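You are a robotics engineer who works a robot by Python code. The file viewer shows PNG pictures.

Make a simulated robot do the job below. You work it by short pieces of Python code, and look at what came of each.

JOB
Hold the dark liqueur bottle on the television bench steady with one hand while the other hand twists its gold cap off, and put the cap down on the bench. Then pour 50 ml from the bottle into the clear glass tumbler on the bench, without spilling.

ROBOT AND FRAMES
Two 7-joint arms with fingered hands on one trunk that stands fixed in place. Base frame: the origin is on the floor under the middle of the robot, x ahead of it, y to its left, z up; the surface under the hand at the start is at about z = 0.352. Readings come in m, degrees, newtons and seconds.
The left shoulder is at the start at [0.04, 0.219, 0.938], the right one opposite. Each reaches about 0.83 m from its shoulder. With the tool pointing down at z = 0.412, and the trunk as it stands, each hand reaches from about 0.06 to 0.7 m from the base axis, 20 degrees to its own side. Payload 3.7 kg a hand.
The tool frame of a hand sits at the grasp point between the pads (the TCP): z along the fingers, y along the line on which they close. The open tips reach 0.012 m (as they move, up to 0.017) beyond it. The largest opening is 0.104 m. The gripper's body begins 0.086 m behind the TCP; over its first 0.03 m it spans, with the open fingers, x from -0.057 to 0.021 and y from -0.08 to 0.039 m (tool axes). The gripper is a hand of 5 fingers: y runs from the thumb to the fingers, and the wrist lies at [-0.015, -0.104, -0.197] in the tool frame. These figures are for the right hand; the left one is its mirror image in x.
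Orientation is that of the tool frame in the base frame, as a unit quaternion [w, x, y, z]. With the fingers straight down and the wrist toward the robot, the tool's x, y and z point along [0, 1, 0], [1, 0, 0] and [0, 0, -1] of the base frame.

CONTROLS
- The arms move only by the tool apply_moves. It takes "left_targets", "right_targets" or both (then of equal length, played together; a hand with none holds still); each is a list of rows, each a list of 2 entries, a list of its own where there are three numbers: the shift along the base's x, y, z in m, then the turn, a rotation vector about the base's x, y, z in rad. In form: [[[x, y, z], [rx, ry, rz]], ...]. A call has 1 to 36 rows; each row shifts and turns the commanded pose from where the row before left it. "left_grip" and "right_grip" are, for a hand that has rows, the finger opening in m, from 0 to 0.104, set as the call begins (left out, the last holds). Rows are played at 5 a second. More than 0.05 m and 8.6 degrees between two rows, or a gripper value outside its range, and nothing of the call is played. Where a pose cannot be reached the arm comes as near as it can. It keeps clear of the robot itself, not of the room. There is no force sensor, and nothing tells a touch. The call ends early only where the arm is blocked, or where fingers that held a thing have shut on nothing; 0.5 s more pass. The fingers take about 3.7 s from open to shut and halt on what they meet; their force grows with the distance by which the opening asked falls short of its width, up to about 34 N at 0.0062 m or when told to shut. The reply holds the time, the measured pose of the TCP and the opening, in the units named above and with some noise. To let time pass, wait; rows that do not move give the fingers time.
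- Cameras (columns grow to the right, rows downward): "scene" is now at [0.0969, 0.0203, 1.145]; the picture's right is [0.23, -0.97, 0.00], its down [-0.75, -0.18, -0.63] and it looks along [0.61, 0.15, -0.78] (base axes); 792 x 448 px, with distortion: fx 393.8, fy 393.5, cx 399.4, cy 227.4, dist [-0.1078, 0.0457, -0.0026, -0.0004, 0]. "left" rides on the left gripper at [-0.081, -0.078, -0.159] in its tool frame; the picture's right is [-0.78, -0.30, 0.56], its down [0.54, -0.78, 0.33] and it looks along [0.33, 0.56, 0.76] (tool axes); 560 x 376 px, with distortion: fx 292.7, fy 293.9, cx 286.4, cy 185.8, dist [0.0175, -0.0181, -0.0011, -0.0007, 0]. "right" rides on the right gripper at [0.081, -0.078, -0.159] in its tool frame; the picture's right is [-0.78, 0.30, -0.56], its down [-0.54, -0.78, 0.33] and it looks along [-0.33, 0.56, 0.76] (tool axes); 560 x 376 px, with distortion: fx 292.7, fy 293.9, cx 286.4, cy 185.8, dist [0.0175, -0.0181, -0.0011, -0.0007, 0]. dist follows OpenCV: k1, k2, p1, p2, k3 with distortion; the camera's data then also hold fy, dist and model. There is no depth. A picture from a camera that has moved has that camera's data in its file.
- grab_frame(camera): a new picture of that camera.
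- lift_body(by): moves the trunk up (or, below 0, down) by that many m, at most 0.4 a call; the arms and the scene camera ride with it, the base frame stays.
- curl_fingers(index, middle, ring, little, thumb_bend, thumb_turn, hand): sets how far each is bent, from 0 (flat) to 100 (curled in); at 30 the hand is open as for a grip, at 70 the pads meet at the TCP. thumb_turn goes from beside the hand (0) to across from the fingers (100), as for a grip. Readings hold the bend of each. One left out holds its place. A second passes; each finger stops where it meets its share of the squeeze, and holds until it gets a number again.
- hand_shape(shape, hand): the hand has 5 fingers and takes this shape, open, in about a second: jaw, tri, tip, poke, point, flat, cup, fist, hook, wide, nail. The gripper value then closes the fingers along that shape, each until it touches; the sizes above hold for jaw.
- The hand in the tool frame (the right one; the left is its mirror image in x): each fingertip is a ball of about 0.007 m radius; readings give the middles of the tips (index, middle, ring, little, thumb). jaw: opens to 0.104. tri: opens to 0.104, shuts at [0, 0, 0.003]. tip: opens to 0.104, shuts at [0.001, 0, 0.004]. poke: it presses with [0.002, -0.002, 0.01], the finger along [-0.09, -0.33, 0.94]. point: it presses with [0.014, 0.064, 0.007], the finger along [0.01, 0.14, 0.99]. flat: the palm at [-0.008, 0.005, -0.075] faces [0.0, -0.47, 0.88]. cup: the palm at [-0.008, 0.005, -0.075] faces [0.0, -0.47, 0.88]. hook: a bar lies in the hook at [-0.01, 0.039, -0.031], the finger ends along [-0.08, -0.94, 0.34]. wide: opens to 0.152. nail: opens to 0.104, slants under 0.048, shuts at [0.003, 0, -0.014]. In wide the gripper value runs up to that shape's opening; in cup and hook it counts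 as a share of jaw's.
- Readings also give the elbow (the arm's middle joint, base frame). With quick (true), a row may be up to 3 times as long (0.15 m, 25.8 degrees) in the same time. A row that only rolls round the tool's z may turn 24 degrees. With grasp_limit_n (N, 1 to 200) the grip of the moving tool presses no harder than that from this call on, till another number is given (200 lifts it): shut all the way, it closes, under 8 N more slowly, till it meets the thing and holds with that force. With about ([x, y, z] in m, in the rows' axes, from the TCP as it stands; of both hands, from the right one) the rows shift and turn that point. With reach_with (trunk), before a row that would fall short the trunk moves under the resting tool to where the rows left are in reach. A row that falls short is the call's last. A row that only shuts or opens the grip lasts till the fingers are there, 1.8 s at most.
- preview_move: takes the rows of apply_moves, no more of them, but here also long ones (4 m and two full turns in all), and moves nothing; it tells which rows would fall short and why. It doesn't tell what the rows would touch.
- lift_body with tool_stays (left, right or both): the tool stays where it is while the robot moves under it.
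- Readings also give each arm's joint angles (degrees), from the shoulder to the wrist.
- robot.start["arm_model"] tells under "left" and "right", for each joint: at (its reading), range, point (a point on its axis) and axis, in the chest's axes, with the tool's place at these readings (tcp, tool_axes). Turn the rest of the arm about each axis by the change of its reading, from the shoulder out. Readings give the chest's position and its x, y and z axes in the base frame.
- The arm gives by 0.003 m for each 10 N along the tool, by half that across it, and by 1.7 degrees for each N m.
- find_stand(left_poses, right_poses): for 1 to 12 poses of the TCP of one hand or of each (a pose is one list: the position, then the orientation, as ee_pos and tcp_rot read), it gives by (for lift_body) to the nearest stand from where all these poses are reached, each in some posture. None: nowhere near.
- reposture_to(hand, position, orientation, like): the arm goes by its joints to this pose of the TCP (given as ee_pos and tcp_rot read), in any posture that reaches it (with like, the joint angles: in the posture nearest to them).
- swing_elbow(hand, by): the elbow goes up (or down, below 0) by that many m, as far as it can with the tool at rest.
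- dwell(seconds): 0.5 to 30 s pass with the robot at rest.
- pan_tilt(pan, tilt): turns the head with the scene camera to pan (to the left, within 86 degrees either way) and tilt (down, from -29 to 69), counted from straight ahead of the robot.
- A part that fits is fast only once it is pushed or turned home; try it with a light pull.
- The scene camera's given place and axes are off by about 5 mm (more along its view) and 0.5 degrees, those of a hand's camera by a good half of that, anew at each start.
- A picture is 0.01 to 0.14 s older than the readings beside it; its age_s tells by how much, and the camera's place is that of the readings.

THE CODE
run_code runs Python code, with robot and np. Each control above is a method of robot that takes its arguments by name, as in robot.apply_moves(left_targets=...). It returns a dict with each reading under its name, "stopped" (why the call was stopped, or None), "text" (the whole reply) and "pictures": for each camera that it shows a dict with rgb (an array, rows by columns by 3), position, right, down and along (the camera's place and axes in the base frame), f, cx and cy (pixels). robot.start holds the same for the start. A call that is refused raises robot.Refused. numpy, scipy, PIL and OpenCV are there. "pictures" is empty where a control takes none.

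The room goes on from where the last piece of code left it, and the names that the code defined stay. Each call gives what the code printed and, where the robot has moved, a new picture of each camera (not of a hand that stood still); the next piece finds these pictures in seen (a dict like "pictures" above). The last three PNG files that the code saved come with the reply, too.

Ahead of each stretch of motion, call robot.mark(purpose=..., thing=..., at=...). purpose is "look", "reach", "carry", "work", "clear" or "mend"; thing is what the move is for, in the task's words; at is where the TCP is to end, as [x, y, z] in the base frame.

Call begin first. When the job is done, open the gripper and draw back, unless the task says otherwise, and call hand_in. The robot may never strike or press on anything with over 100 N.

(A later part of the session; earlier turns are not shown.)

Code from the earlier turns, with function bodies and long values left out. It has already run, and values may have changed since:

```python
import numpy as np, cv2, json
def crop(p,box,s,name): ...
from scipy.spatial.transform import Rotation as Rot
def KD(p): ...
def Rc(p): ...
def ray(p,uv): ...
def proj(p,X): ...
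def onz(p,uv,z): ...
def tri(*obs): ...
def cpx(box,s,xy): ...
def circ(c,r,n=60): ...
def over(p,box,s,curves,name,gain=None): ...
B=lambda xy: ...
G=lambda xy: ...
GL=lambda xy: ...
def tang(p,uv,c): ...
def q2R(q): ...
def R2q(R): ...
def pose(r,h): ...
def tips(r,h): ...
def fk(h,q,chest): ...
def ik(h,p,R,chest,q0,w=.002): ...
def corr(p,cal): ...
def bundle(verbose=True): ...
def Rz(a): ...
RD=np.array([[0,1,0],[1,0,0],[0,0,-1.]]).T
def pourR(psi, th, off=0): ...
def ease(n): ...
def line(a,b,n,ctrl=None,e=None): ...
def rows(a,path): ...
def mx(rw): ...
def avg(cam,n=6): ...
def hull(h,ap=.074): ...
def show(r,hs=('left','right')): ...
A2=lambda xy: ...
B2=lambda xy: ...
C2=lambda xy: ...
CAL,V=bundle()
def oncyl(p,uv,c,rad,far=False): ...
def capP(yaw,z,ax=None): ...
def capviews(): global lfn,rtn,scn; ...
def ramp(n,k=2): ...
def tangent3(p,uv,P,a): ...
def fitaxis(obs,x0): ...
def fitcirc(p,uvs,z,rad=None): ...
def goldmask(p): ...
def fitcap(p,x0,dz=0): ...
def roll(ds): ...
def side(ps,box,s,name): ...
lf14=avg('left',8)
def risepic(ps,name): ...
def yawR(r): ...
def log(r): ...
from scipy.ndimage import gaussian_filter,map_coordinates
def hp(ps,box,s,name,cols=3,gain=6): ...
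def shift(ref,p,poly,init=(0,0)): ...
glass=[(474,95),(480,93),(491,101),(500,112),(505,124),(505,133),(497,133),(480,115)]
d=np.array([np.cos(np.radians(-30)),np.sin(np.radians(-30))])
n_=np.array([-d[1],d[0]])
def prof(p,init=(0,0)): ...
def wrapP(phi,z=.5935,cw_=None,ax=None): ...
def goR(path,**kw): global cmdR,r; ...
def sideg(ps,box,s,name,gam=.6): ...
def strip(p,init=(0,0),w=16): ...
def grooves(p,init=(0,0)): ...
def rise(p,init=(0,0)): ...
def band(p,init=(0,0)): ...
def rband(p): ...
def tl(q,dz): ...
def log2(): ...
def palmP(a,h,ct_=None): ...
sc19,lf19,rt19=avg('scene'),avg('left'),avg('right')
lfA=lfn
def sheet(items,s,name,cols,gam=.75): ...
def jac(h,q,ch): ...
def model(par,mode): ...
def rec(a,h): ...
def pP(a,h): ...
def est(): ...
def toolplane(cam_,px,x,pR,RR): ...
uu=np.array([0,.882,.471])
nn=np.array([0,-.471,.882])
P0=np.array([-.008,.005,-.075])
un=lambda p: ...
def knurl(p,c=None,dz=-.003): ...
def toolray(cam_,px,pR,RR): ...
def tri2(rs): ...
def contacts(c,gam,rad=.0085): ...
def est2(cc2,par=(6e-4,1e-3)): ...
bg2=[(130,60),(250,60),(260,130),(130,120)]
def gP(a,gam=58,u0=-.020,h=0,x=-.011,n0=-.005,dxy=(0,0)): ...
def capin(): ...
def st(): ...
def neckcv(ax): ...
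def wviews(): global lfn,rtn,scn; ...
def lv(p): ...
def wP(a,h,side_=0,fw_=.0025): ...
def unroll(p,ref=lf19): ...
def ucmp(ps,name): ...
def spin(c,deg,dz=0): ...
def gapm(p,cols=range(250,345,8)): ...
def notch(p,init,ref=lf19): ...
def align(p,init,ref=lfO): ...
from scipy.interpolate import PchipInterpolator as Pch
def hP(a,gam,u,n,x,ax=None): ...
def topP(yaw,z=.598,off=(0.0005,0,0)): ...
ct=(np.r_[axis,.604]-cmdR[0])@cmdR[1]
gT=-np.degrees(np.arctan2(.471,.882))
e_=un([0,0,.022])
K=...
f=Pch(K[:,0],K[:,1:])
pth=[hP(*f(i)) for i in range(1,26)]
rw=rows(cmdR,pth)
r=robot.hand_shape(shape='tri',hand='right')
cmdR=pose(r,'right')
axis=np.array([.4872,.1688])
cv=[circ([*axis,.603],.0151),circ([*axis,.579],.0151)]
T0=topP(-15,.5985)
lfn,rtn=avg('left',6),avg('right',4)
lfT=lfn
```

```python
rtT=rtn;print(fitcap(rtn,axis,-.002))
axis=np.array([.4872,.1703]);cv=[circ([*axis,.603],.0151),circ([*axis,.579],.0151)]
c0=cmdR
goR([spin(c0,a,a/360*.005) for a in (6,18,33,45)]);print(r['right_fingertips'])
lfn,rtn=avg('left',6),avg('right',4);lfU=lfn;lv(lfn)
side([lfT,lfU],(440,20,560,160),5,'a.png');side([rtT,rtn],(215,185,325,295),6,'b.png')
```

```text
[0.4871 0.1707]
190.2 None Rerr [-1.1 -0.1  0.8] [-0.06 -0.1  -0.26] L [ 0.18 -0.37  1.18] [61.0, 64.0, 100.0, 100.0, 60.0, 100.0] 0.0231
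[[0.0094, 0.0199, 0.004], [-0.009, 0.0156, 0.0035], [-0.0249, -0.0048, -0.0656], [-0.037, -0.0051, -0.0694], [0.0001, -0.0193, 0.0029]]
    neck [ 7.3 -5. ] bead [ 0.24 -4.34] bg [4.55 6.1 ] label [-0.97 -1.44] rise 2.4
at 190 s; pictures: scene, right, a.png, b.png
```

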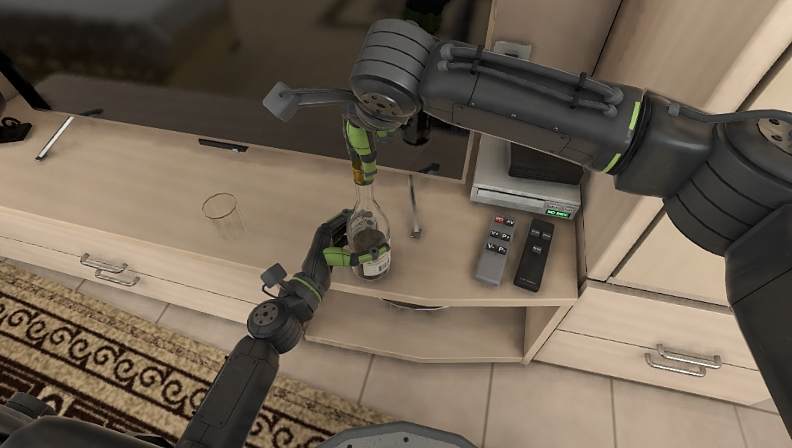

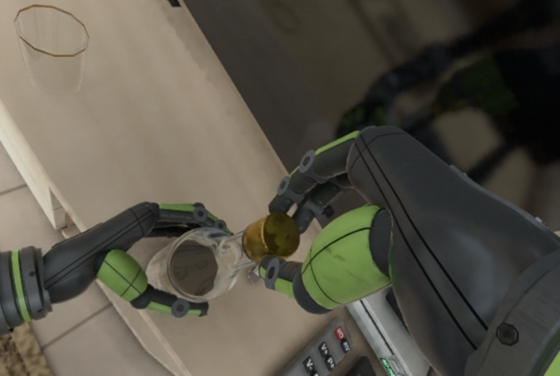

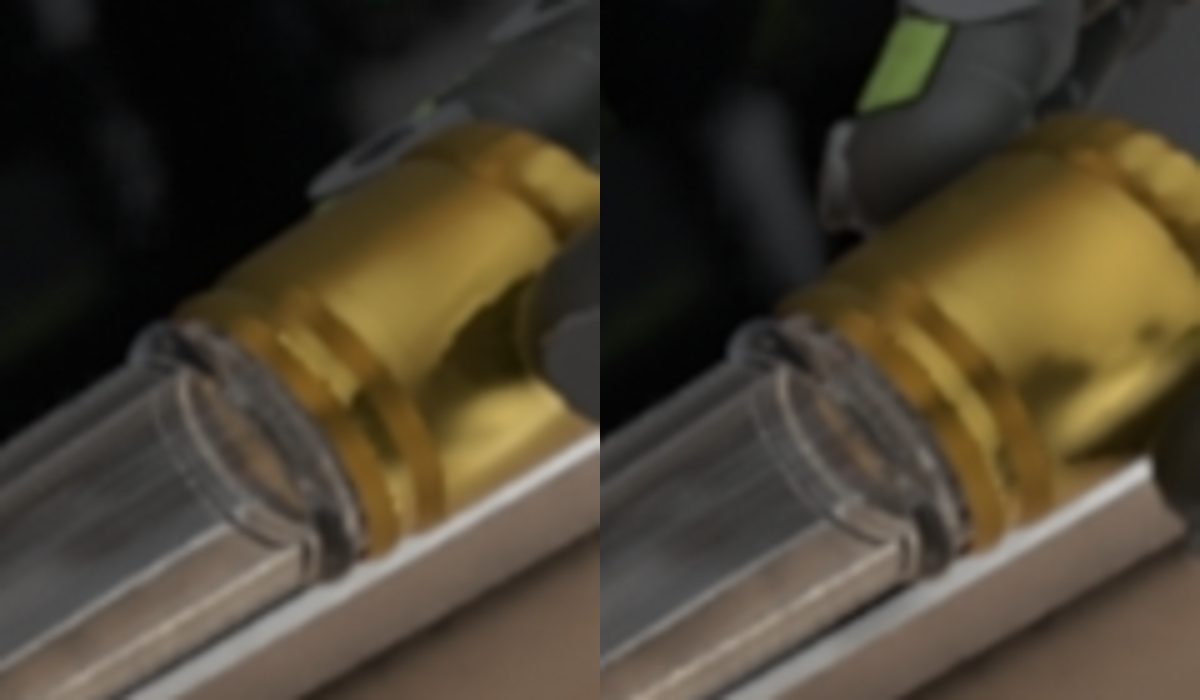

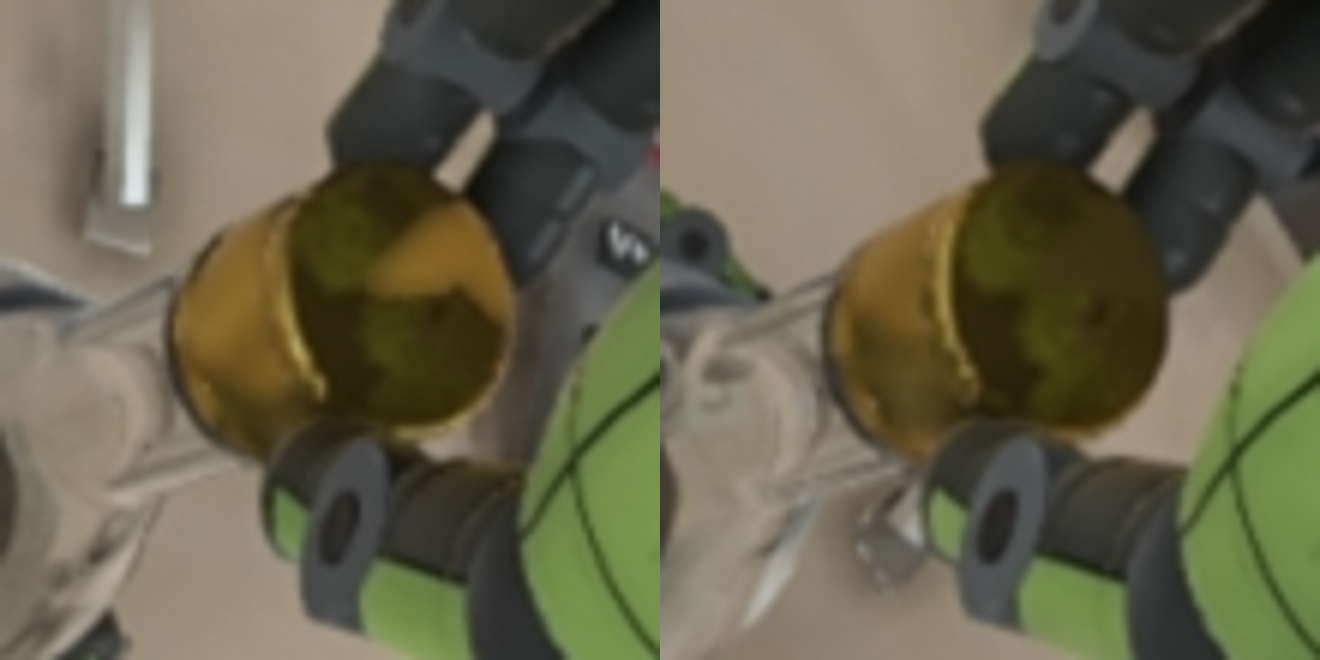

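```python
rtU=rtn
robot.mark(purpose='work',thing='gold cap',at=[float(v) for v in spin(c0,135,.002)[0]])
goR([spin(c0,a,a/360*.005) for a in (55,73,93,112,127,135)]);print(r['right_fingertips'])
lfn,rtn=avg('left',6),avg('right',4);lfV,rtV=lfn,rtn;lv(lfn);print(fitcap(rtn,axis,0))
side([lfU,lfV],(440,20,560,160),5,'a.png');side([rtU,rtn],(215,185,325,295),6,'b.png')
```

```text
191.9 None Rerr [ 0.  -0.6  1. ] [ 0.53 -0.21 -0.34] L [ 0.21 -0.47  1.07] [61.0, 64.0, 100.0, 100.0, 61.0, 100.0] 0.0236
[[0.009, 0.019, 0.0029], [-0.009, 0.0156, 0.0035], [-0.0249, -0.0048, -0.0656], [-0.037, -0.0051, -0.0694], [-0.0002, -0.0201, 0.0016]]
    neck [ 9.4 -5. ] bead [ 1.48 -2.97] bg [3.76 5.33] label [-0.67 -0.82] rise 5.05
[0.4858 0.1705]
at 192 s; pictures: scene, right, a.png, b.png
```

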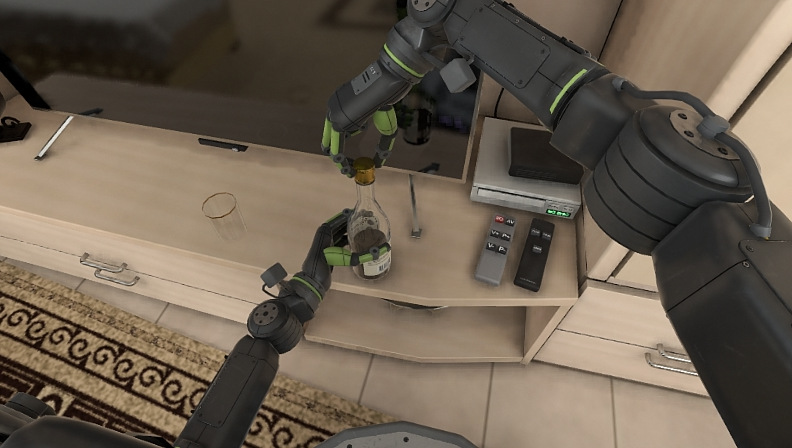

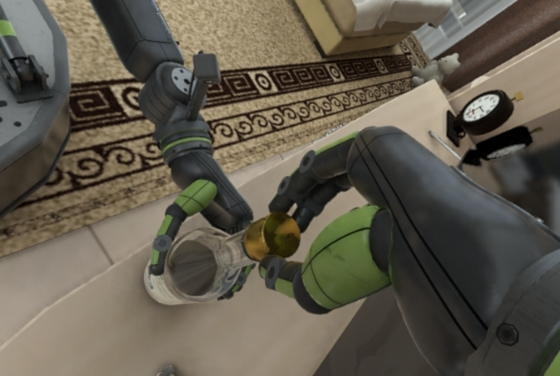

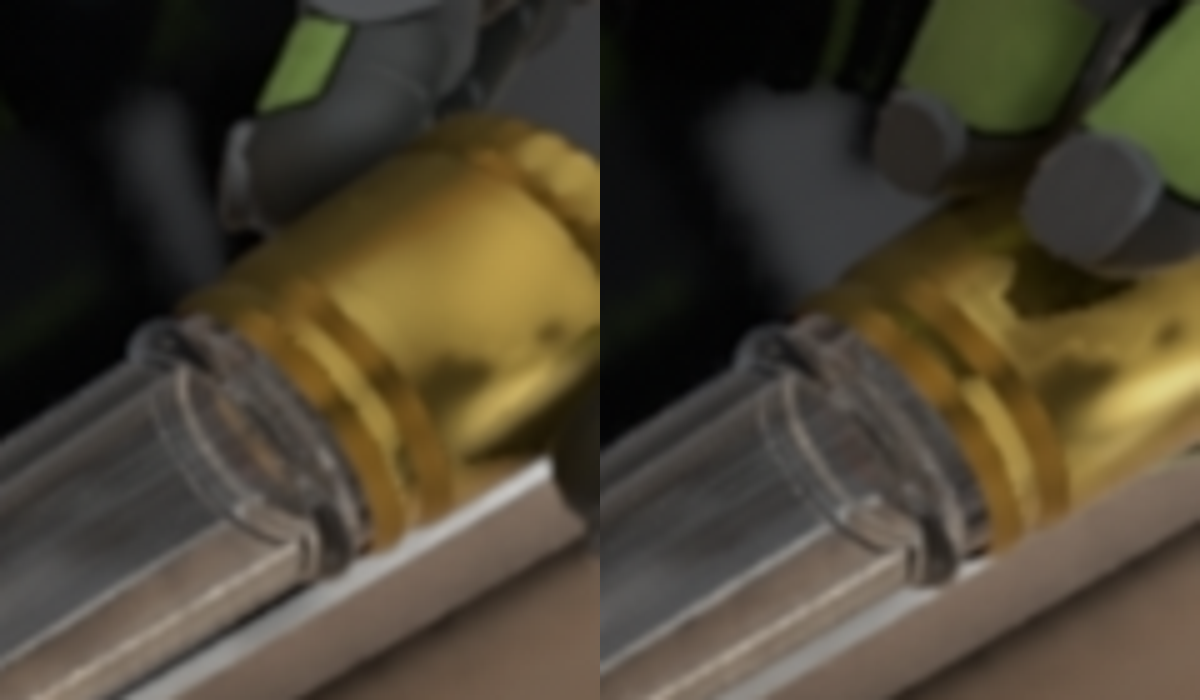

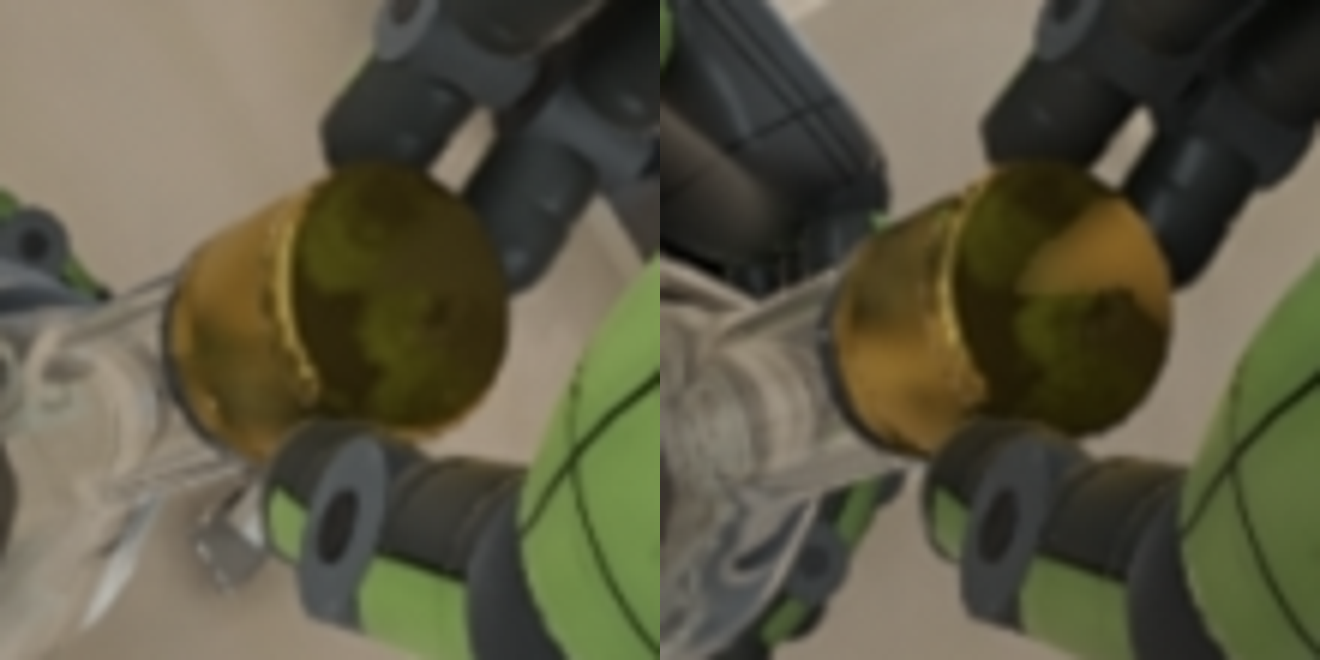

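```python
def rise2(p,init=(-1,-3)):
    s=shift(lf14,p,glass,init);o=np.array([497,110.])+s;t=np.arange(0,60,.1);out=[]
    for k in range(-10,13,2):
        xy=o+n_*k+t[:,None]*d;v=np.array([map_coordinates(p['rgbf'][...,j],[xy[:,1],xy[:,0]],order=1,mode='nearest') for j in range(3)]);b=gaussian_filter(v[2]/v.sum(0),5)
        out.append(t[np.argmax(b<.2)])
    return np.median(out)
b0=rise2(lf19);print([round(rise2(p)-b0,1) for p in (lfT,lfU,lfV)])
def stroke(z0,zprev,end=135,bias=0.001):
    global lfn,rtn
    goR([cmdR],right_grip=.043)
    goR([spin(c0,a,z0+(zprev-z0)*a/135) for a in (126,108,86,63,40,20,6,0)])
    goR([cmdR],right_grip=.020,grasp_limit_n=16);print(r['right_fingertips'])
    As=[a*end/135 for a in (7,22,42,64,86,107,125,135)]
    goR([spin(c0,a,z0+a/360*.0042+bias*a/end) for a in As]);print(r['right_fingertips'])
    lfn,rtn=avg('left',6),avg('right',4);print('rise',rise2(lfn)-b0,shift(lfA,lfn,glass),fitcap(rtn,axis,.002))
    return z0+end/360*.0042+bias
zz=stroke(0,135/360*.005)
lfW,rtW=lfn,rtn
side([lfV,lfW],(440,20,560,160),5,'a.png');side([rtV,rtn],(215,185,325,295),6,'b.png')
```

```text
[np.float64(1.3), np.float64(2.5), np.float64(5.5)]
193.2 None Rerr [-1.7 -0.9 -1.7] [-0.08 -0.14 -0.45] L [ 0.1  -0.33  1.11] [54.0, 54.0, 96.0, 97.0, 52.0, 100.0] 0.0443
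195.4 None Rerr [-1.1 -0.9  0.9] [ 0.13  0.39 -0.11] L [ 0.1  -0.33  1.11] [54.0, 53.0, 95.0, 96.0, 52.0, 100.0] 0.0438
196.9 None Rerr [-3.3 -2.1  0.8] [ 0.06  0.48 -0.02] L [ 0.06 -0.58  1.  ] [60.0, 63.0, 99.0, 100.0, 60.0, 100.0] 0.0262
[[0.0092, 0.0203, 0.0039], [-0.0087, 0.0167, 0.0025], [-0.0249, -0.0066, -0.0618], [-0.0361, -0.0073, -0.0667], [0.0, -0.0199, 0.0022]]
199.1 None Rerr [-1.8 -0.7  1.5] [ 0.   0.  -0.2] L [ 0.28 -0.51  1.  ] [60.0, 64.0, 100.0, 100.0, 61.0, 100.0] 0.0236
[[0.0092, 0.0203, 0.0039], [-0.011, 0.016, 0.0024], [-0.0262, -0.0042, -0.0662], [-0.0371, -0.0049, -0.071], [-0.0006, -0.0189, 0.003]]
rise 12.500000000000002 [ 2.    -3.044] [0.4828 0.1722]
at 199 s; pictures: scene, a.png, b.png
```

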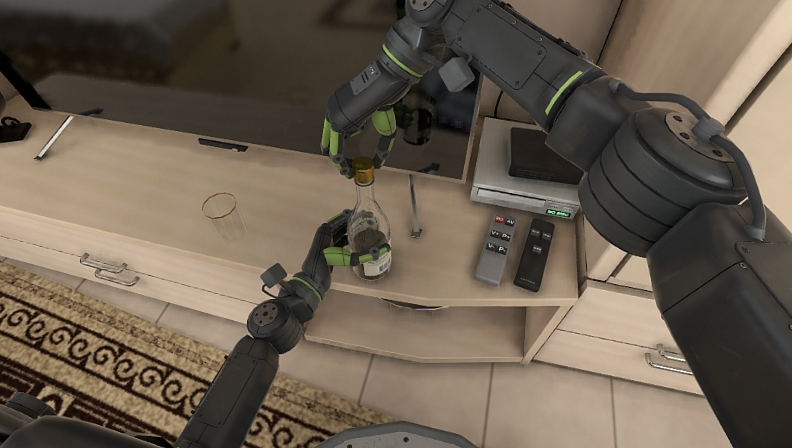

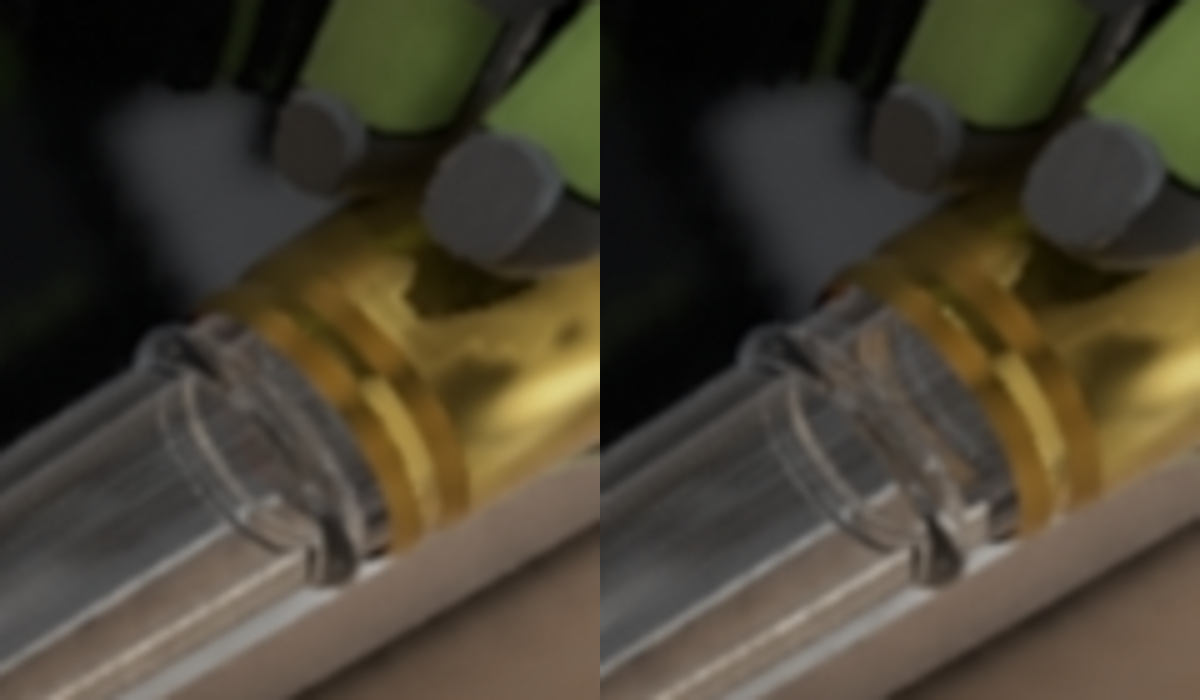

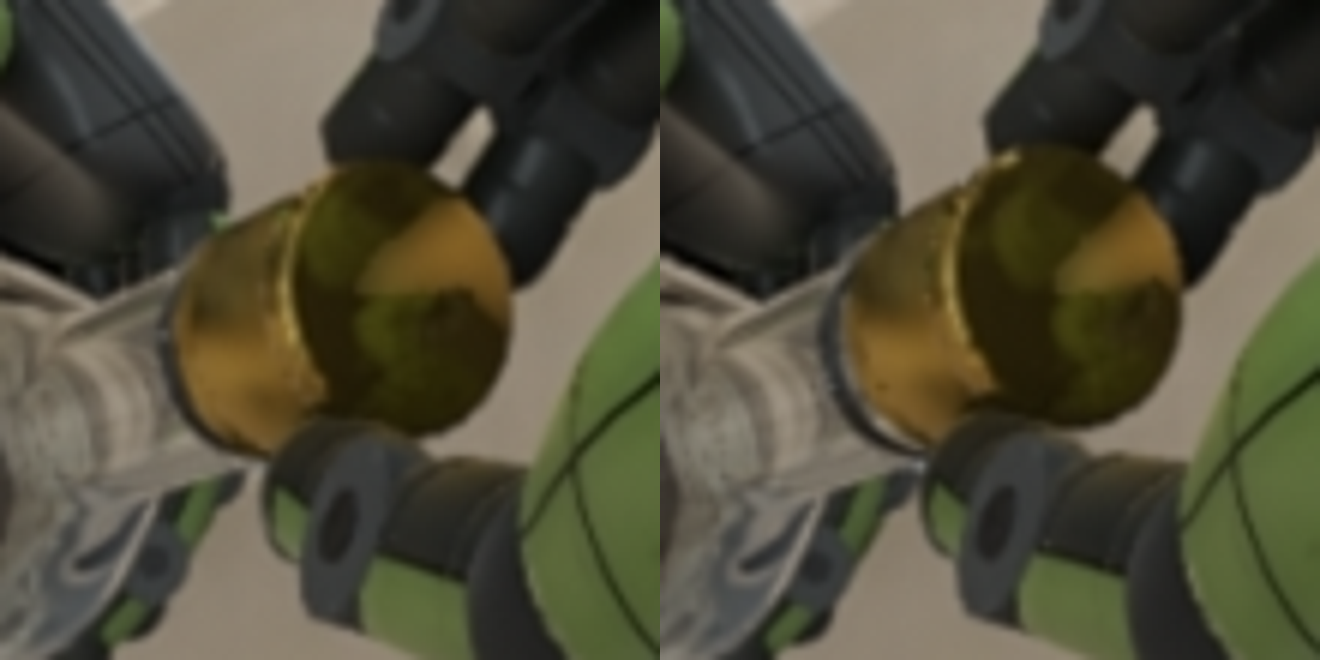

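```python
robot.mark(purpose='carry',thing='gold cap',at=[.50,.05,.372])
c1=cmdR
goR([(c1[0]+[0,0,z],c1[1]) for z in (.003,.007)])
lfn,rtn=avg('left',6),avg('right',4);lfX,rtX=lfn,rtn;print('rise',rise2(lfn)-b0,shift(lfA,lfn,glass),shift(lfW,lfn,bg2),r['right_fingertips'])
side([lfW,lfn],(440,20,560,160),5,'a.png');side([rtW,rtn],(215,185,325,295),6,'b.png')
```

```text
199.9 None Rerr [-0.7 -0.6  0.4] [-0.08 -0.14 -0.57] L [ 0.28 -0.51  1.  ] [60.0, 63.0, 100.0, 100.0, 61.0, 100.0] 0.0235
rise 32.050000000000004 [ 2.     -1.9346] [-0.0228 -0.3702] [[0.0075, 0.0197, 0.0035], [-0.0085, 0.0175, 0.0032], [-0.0262, -0.0042, -0.0662], [-0.0371, -0.0049, -0.071], [0.0005, -0.0206, 0.0027]]
at 200 s; pictures: scene, right, a.png, b.png
```

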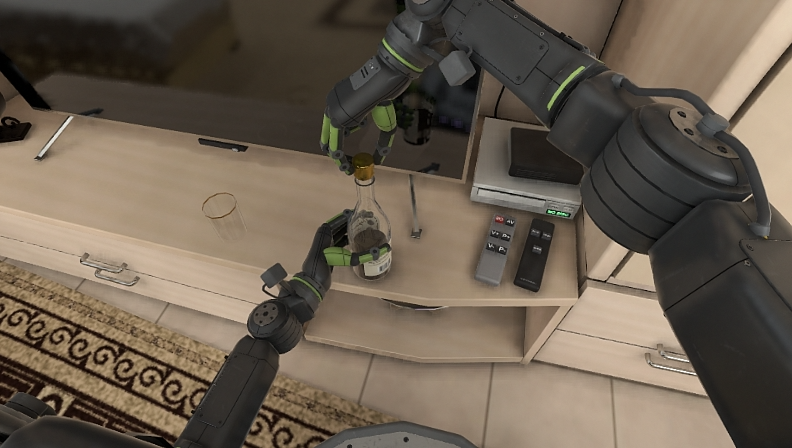

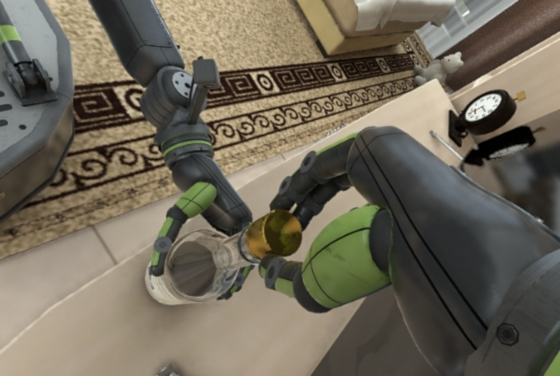

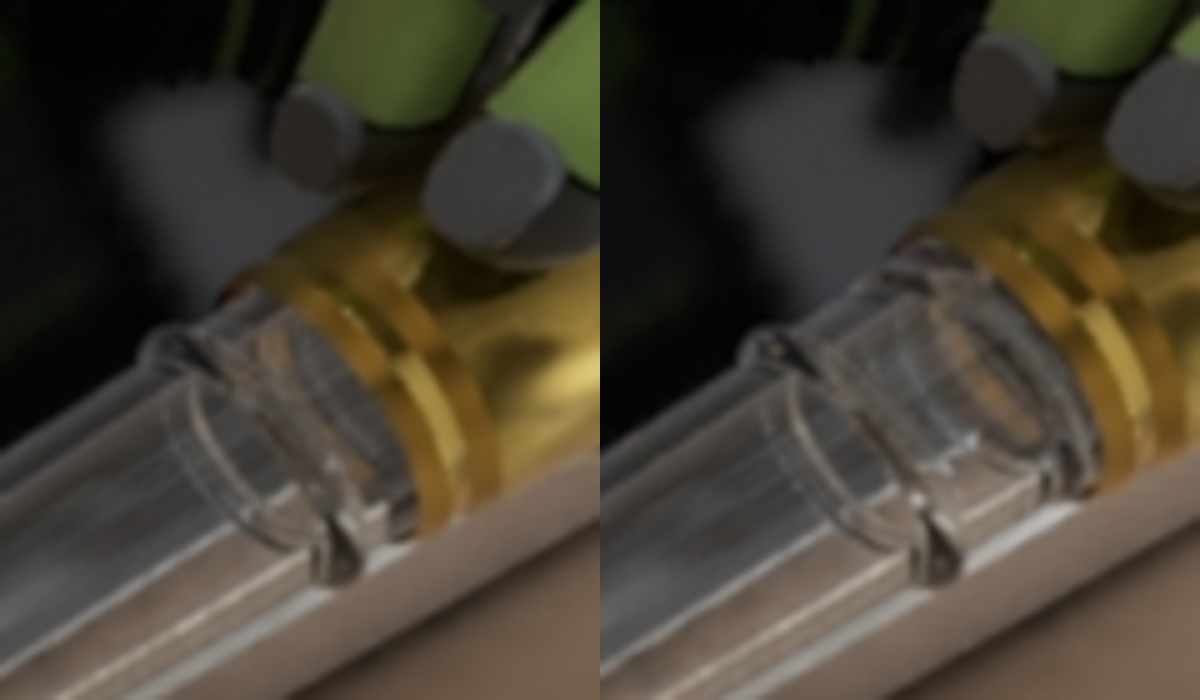

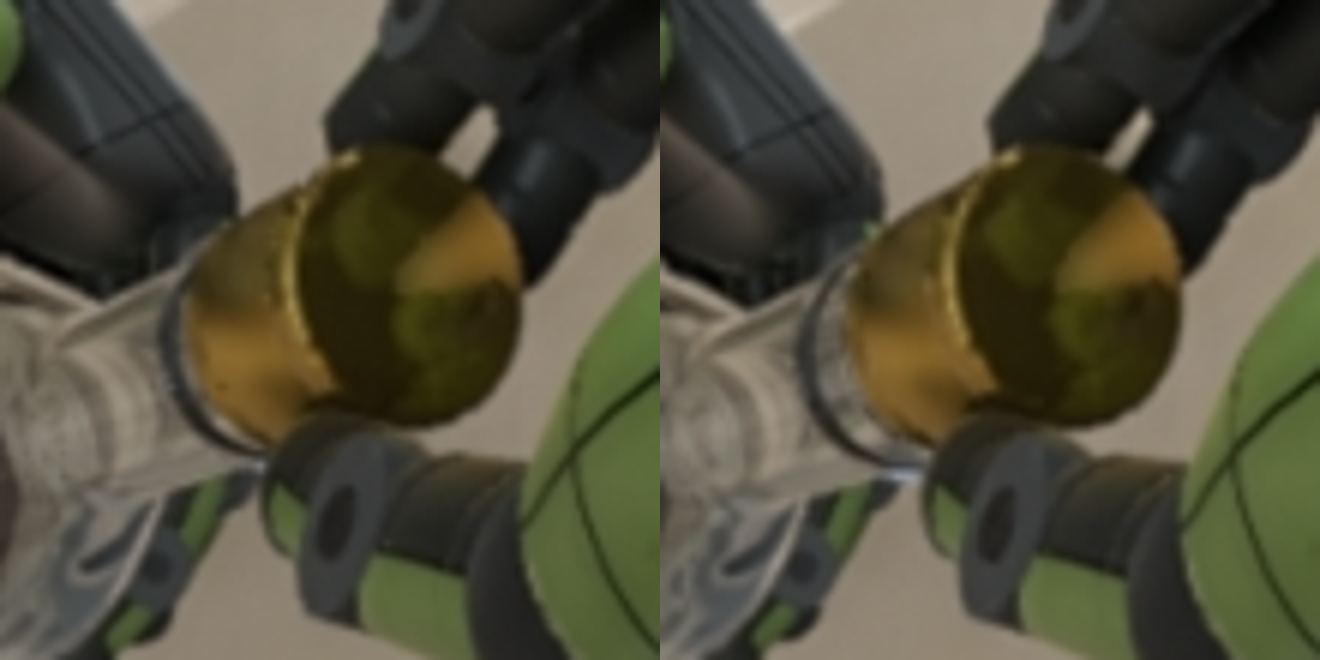

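```python
p1=cmdR[0].copy();print(p1,np.degrees(np.arctan2(cmdR[1][1,1],cmdR[1][0,1])))
K=np.array([[0,*p1,120],[2,p1[0],p1[1],.622,120],[4,p1[0],p1[1]-.002,.636,118],[7,.490,.120,.636,104],[10,.496,.062,.585,85],[14,.50,.046,.465,63],[17,.50,.045,.402,55],[19,.50,.045,.386,55]])
f=Pch(K[:,0],K[:,1:]);pth=[(f(i)[:3],Rz(f(i)[3])@RD) for i in range(1,20)]
rw=rows(cmdR,pth);print(mx(rw));pv=robot.preview_move(right_targets=rw+[[[0,0,-.018],[0,0,0]]]);print(pv['text'])
if 'every row' in pv['text']:
    goR(pth);print(r['right_fingertips'])
    scn,lfn,rtn=avg('scene',6),avg('left',8),avg('right',4);lfY,rtY,scY=lfn,rtn,scn
    cc=[circ([.499,.046,.354],.0151)]
    over(corr(rtn,CAL),(190,160,360,310),5,cc+[tips(r,'right')],'a.png')
    over(corr(scn,CAL),(330,150,480,300),6,cc+[tips(r,'right')],'b.png')
    over(corr(lfn,CAL),(0,0,560,376),2,cc,'c.png')
```

```text
[0.4887 0.1716 0.6081] 119.99999999999999
(np.float64(0.03320556768989001), np.float64(6.641288010960522))
every row is in reach
right fingertips at the last pose, as now bent (base frame): [[0.503, 0.065, 0.365], [0.515, 0.053, 0.366], [0.517, 0.027, 0.435], [0.526, 0.019, 0.44], [0.487, 0.028, 0.366]]
204.8 None Rerr [-3.2 -1.8  0.6] [-0.4  -0.12 -0.17] L [ 0.28 -0.51  1.  ] [60.0, 63.0, 100.0, 100.0, 60.0, 100.0] 0.0242
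[[0.0091, 0.0201, 0.0041], [-0.0085, 0.0175, 0.0032], [-0.0262, -0.0042, -0.0662], [-0.0371, -0.0049, -0.071], [0.0005, -0.0187, 0.002]]
at 205 s; pictures: scene, right, a.png, b.png, c.png
```

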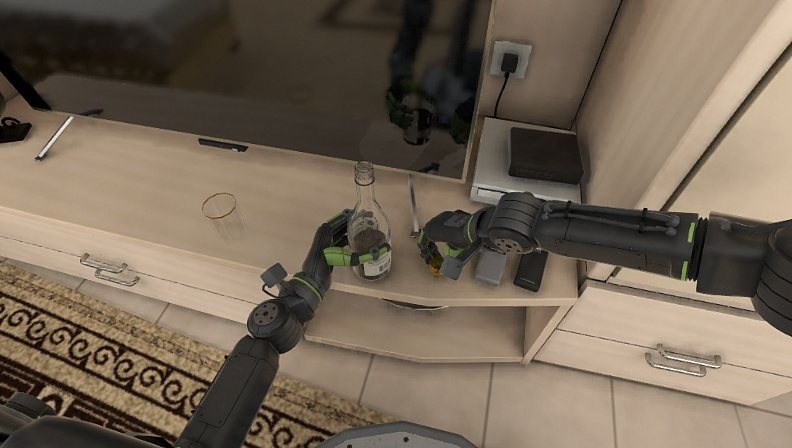

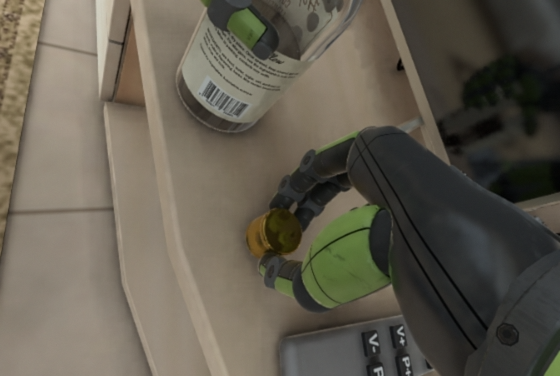

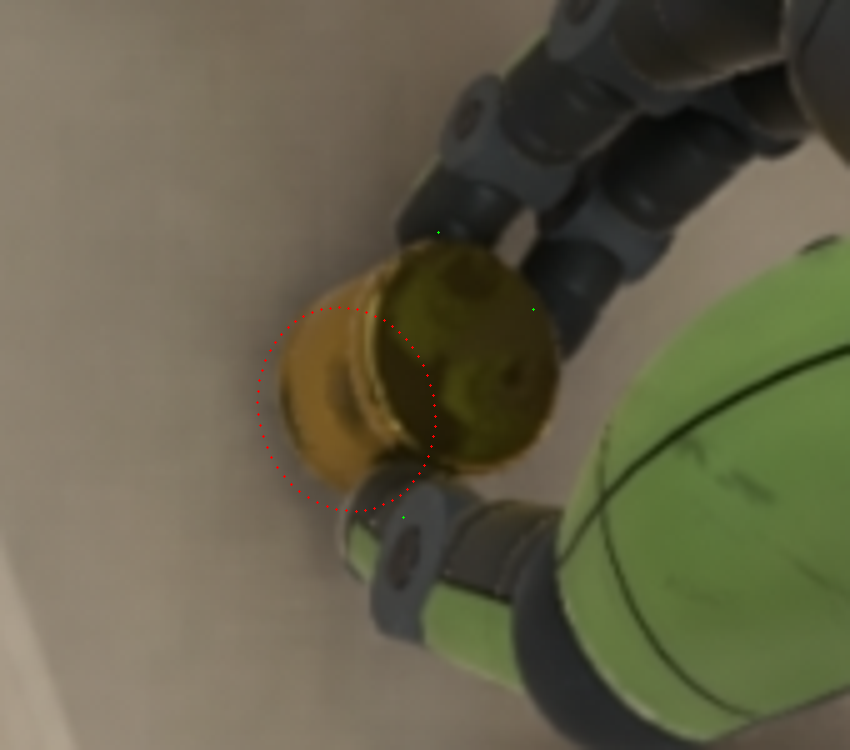

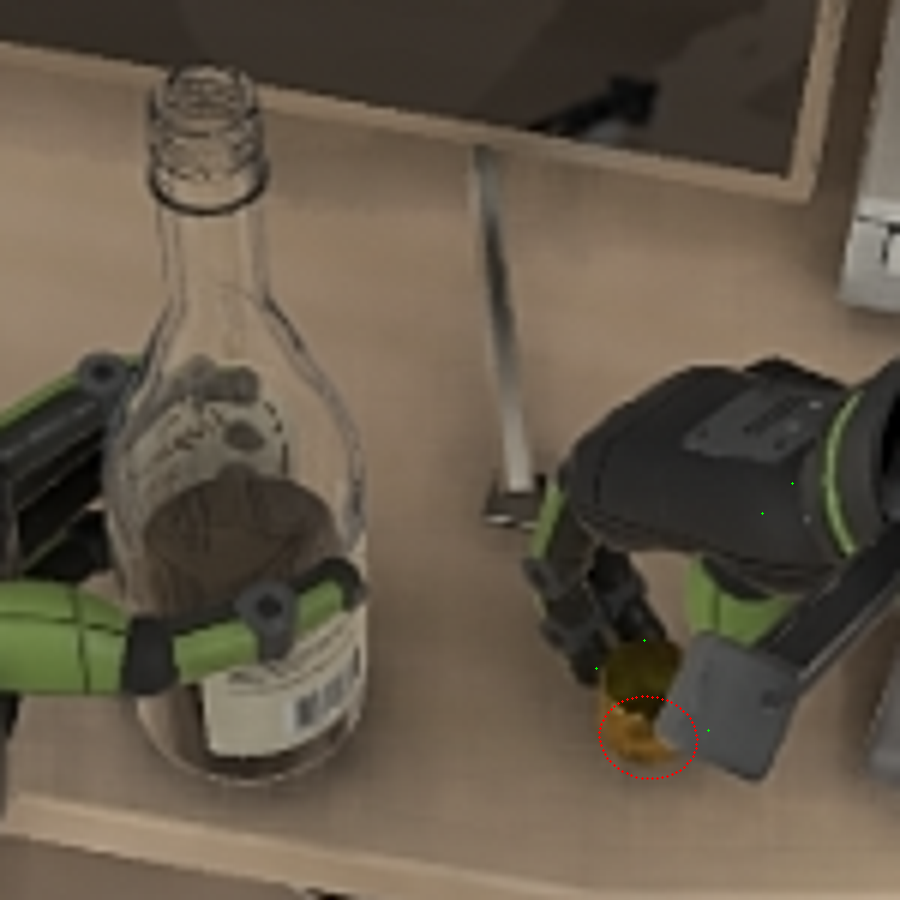

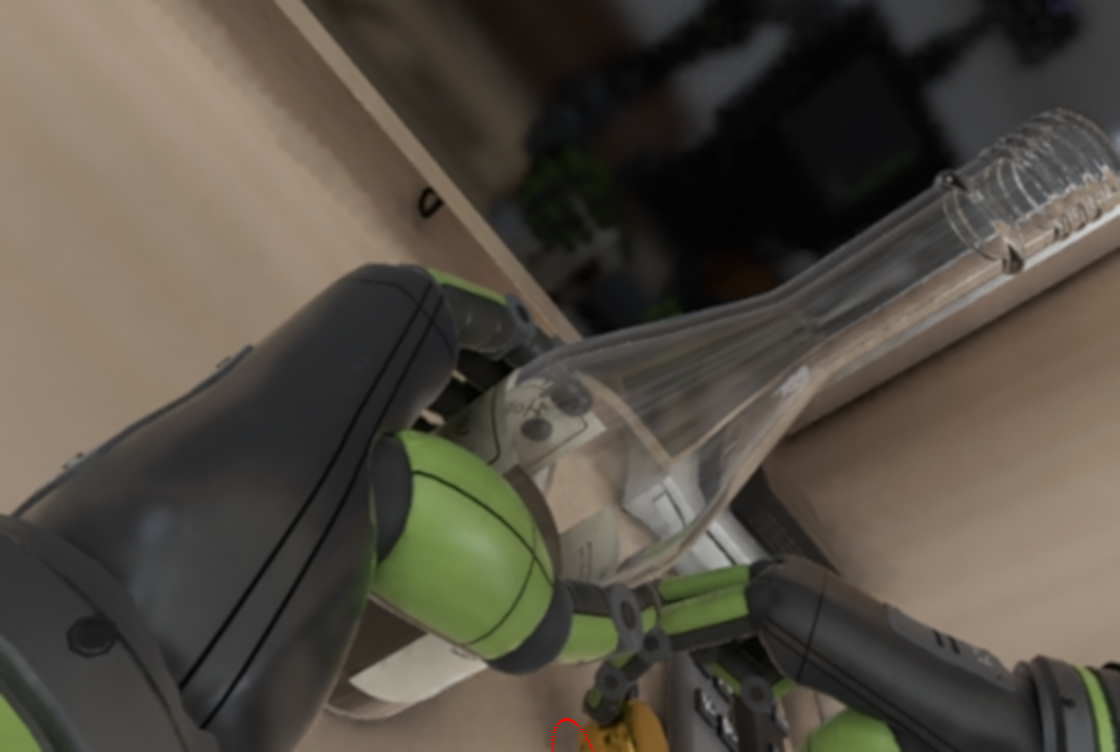

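```python
R_=cmdR[1]
goR([(np.array([.501,.045,z]),R_) for z in (.379,.374,.371)]);print(r['right_ee_pos'],r['right_fingertips'],r['chest axes'][2])
scn,lfn,rtn=avg('scene',4),avg('left',4),avg('right',4)
side([rtY,rtn],(215,185,325,295),6,'a.png');side([scY,scn],(410,235,470,295),10,'b.png')
```

```text
205.7 None Rerr [-2.3 -1.1  1.6] [-0.43 -0.22 -0.17] L [ 0.28 -0.51  1.  ] [60.0, 63.0, 100.0, 100.0, 60.0, 100.0] 0.0242
[0.4987, 0.0439, 0.3726] [[0.0091, 0.0201, 0.0041], [-0.0085, 0.0175, 0.0032], [-0.0262, -0.0042, -0.0662], [-0.0371, -0.0049, -0.071], [0.0005, -0.0187, 0.002]] [0.0, 0.0004, 1.0]
at 206 s; pictures: scene, right, a.png, b.png
```

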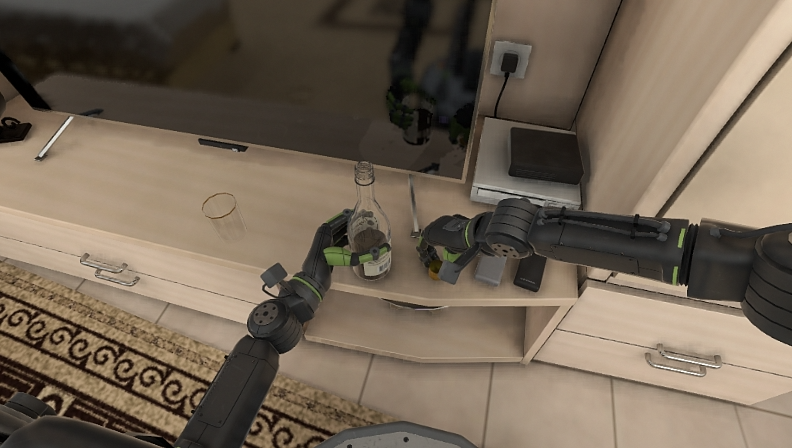

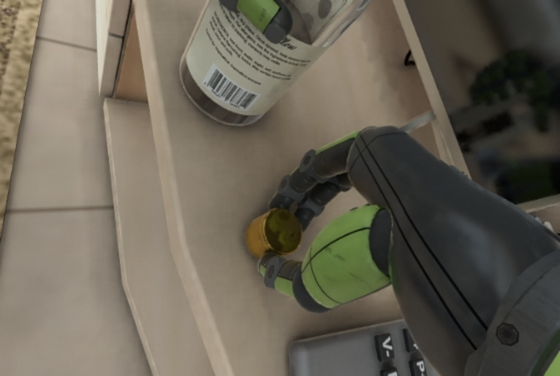

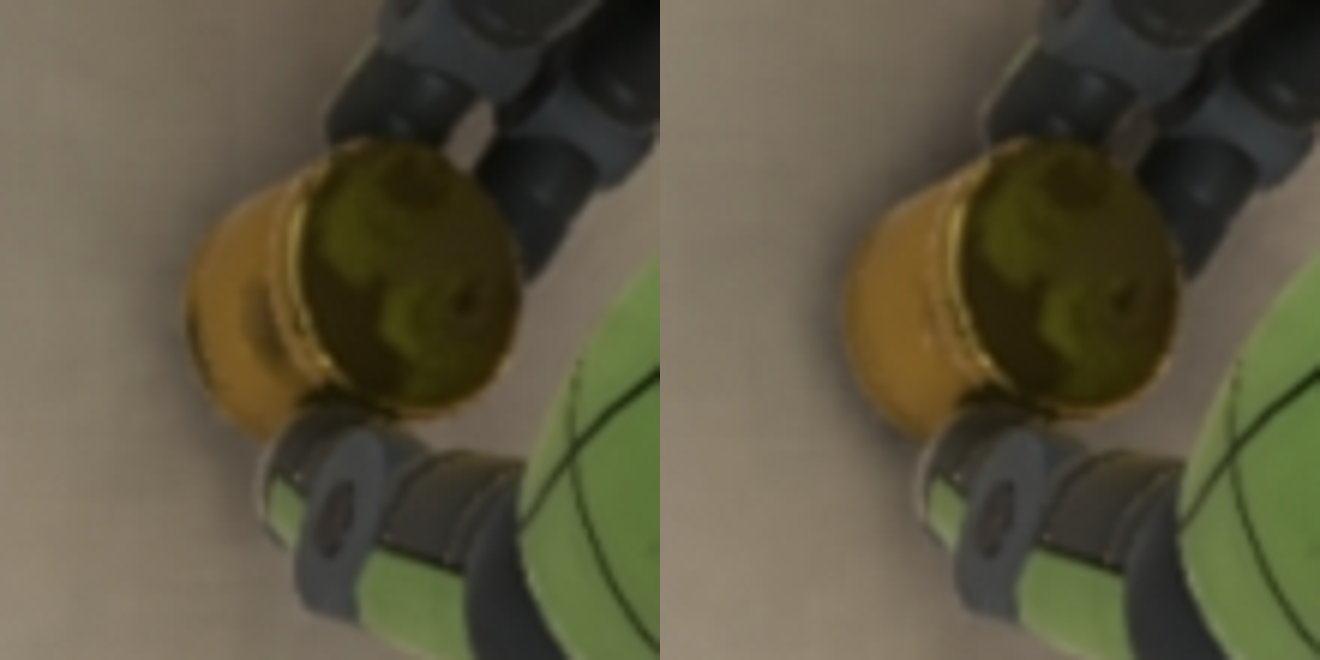

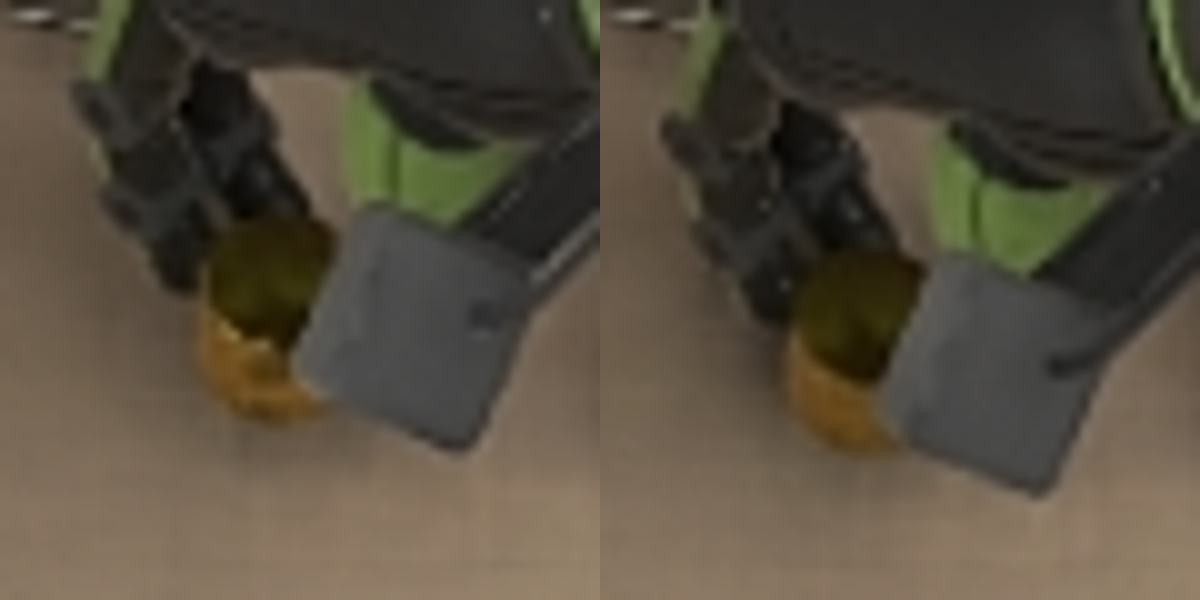

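```python
rtZ=rtn
goR([(np.array([.501,.045,.368]),R_)]);print(r['right_ee_pos'],r['right_fingertips'],r['chest axes'][2])
rtn=avg('right',4);rtZ2=rtn
bar=[(205,62),(265,90),(255,118),(195,90)]
print(shift(rtY,rtZ,[(200,72),(255,100),(245,125),(192,98)],(6,-10)),shift(rtZ,rtn,bar,(1,-1)),shift(rtZ,rtn,[(248,225),(275,208),(300,225),(295,250),(255,250)]))
side([rtZ,rtn],(215,185,325,295),6,'a.png')
```

```text
206.4 None Rerr [-2.4 -0.7  2. ] [-0.4  -0.12 -0.02] L [ 0.28 -0.51  1.  ] [60.0, 63.0, 100.0, 100.0, 60.0, 100.0] 0.0242
[0.4986, 0.0443, 0.37] [[0.0091, 0.0201, 0.0041], [-0.0085, 0.0175, 0.0032], [-0.0262, -0.0042, -0.0662], [-0.0371, -0.0049, -0.071], [0.0005, -0.0187, 0.002]] [0.0, 0.0004, 1.0]
[ 6.3285 -9.4248] [ 1.718  -3.9156] [0.0287 0.0237]
at 206 s; pictures: scene, right, a.png
```

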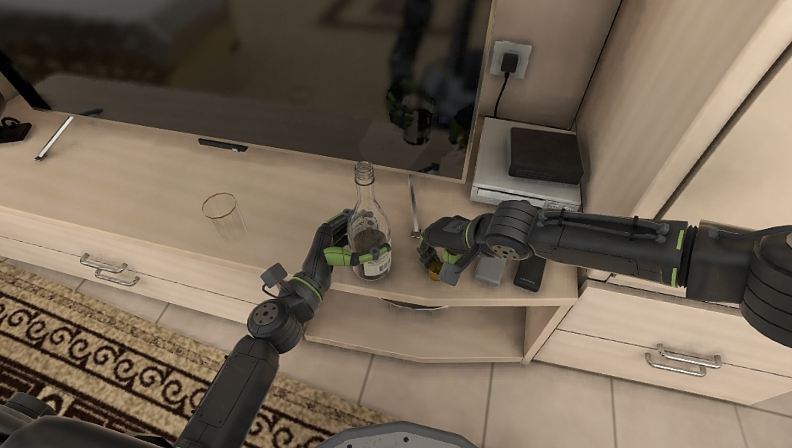

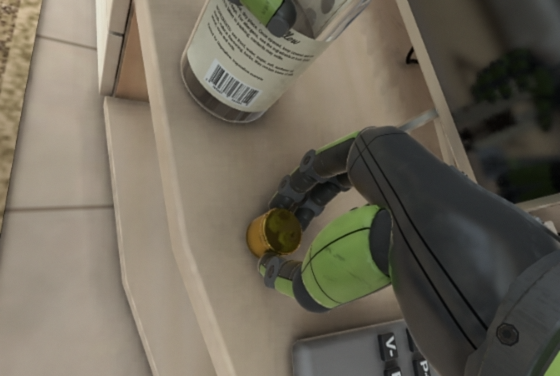

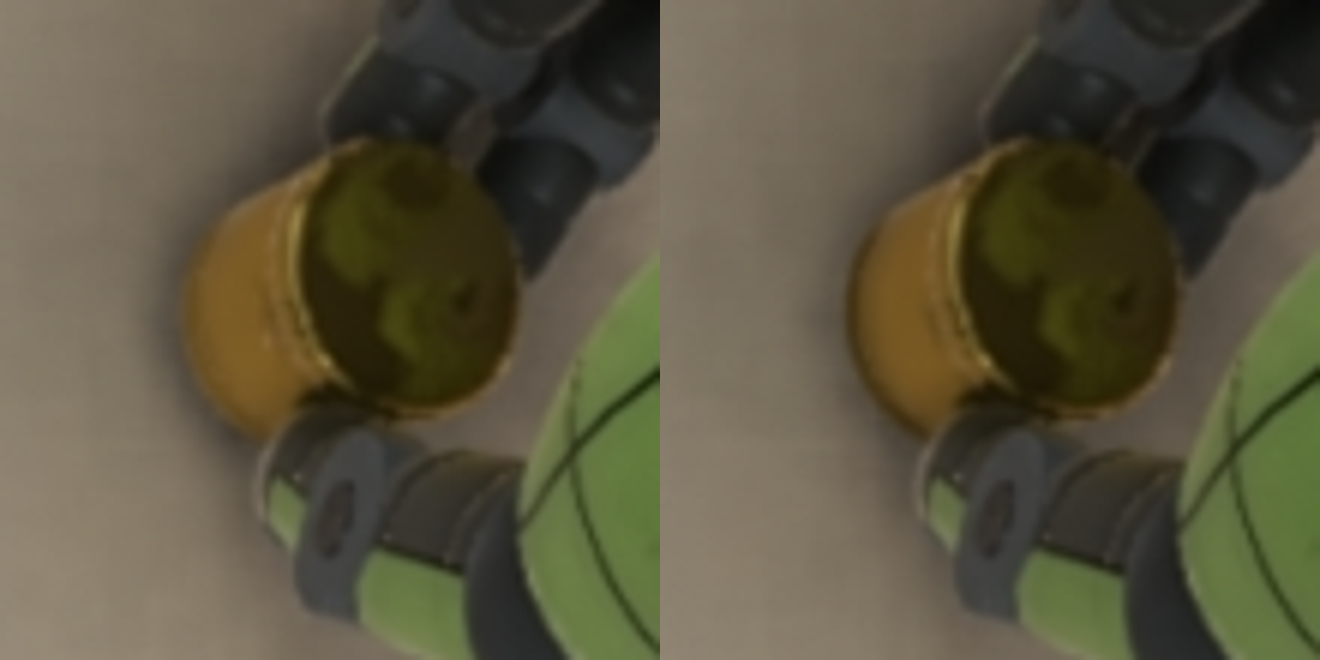

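```python
G=np.array([.489,.466,.385]);camT=np.array([.081,-.078,-.159])
dT=np.array([-.33,.56,.76])+(105-286.4)/292.7*np.array([-.78,.30,-.56])+(78-185.8)/293.9*np.array([-.54,-.78,.33]);dT/=np.linalg.norm(dT)
pk=np.array([.50,.035,.43]);Rk=cmdR[1]
for i in range(5):
    w=G-(pk+Rk@camT);w/=np.linalg.norm(w);a_=Rk@dT;ax_=np.cross(a_,w);Rk=Rot.from_rotvec(ax_/np.linalg.norm(ax_)*np.arccos(a_@w)).as_matrix()@Rk
print(Rk,pk+Rk@camT,pk+Rk@np.array([-.015,-.104,-.197]),np.degrees(Rot.from_matrix(Rk@cmdR[1].T).magnitude()))
rv=Rot.from_matrix(Rk@cmdR[1].T).as_rotvec();p0_,R0_=cmdR
pth=[(p0_+(pk-p0_)*np.array([s2_,s2_,s1]),Rot.from_rotvec(rv*s2_).as_matrix()@R0_) for s1,s2_ in ((.12,0),(.35,.03),(.58,.15),(.76,.32),(.88,.5),(.95,.68),(.99,.86),(1,1))]
rw=rows(cmdR,pth);print(mx(rw));pv=robot.preview_move(right_targets=rw);print(pv['text'])
if 'every row' in pv['text'] and mx(rw)[1]<8.6:
    robot.mark(purpose='clear',thing='gold cap',at=[float(v) for v in pk])
    goR([cmdR],right_grip=.05);goR(pth)
    scn,lfn,rtn=avg('scene',12),avg('left',12),avg('right',12);sc20,lf20,rt20,r20=scn,lfn,rtn,r
```

```text
[[-0.7966  0.5752  0.1861]
 [ 0.5598  0.5856  0.5862]
 [ 0.2282  0.5712 -0.7885]] [ 0.361  -0.0585  0.5293] [ 0.4155 -0.1498  0.5225] 38.201853374996034
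(np.float64(0.014310904932952348), np.float64(6.8763336074992925))
every row is in reach
right fingertips at the last pose, as now bent (base frame): [[0.503, 0.054, 0.441], [0.516, 0.041, 0.436], [0.504, -0.021, 0.475], [0.512, -0.031, 0.476], [0.488, 0.025, 0.419]]
207.9 None Rerr [-2.4 -0.6  2. ] [-0.54 -0.19 -0.17] L [ 0.28 -0.51  1.  ] [51.0, 51.0, 96.0, 97.0, 50.0, 100.0] 0.0507
210.0 None Rerr [-1.3 -1.4  1.5] [-0.15  0.34 -0.02] L [ 0.14 -0.44  1.  ] [51.0, 51.0, 95.0, 96.0, 50.0, 100.0] 0.0507
at 210 s; pictures: scene, right
```

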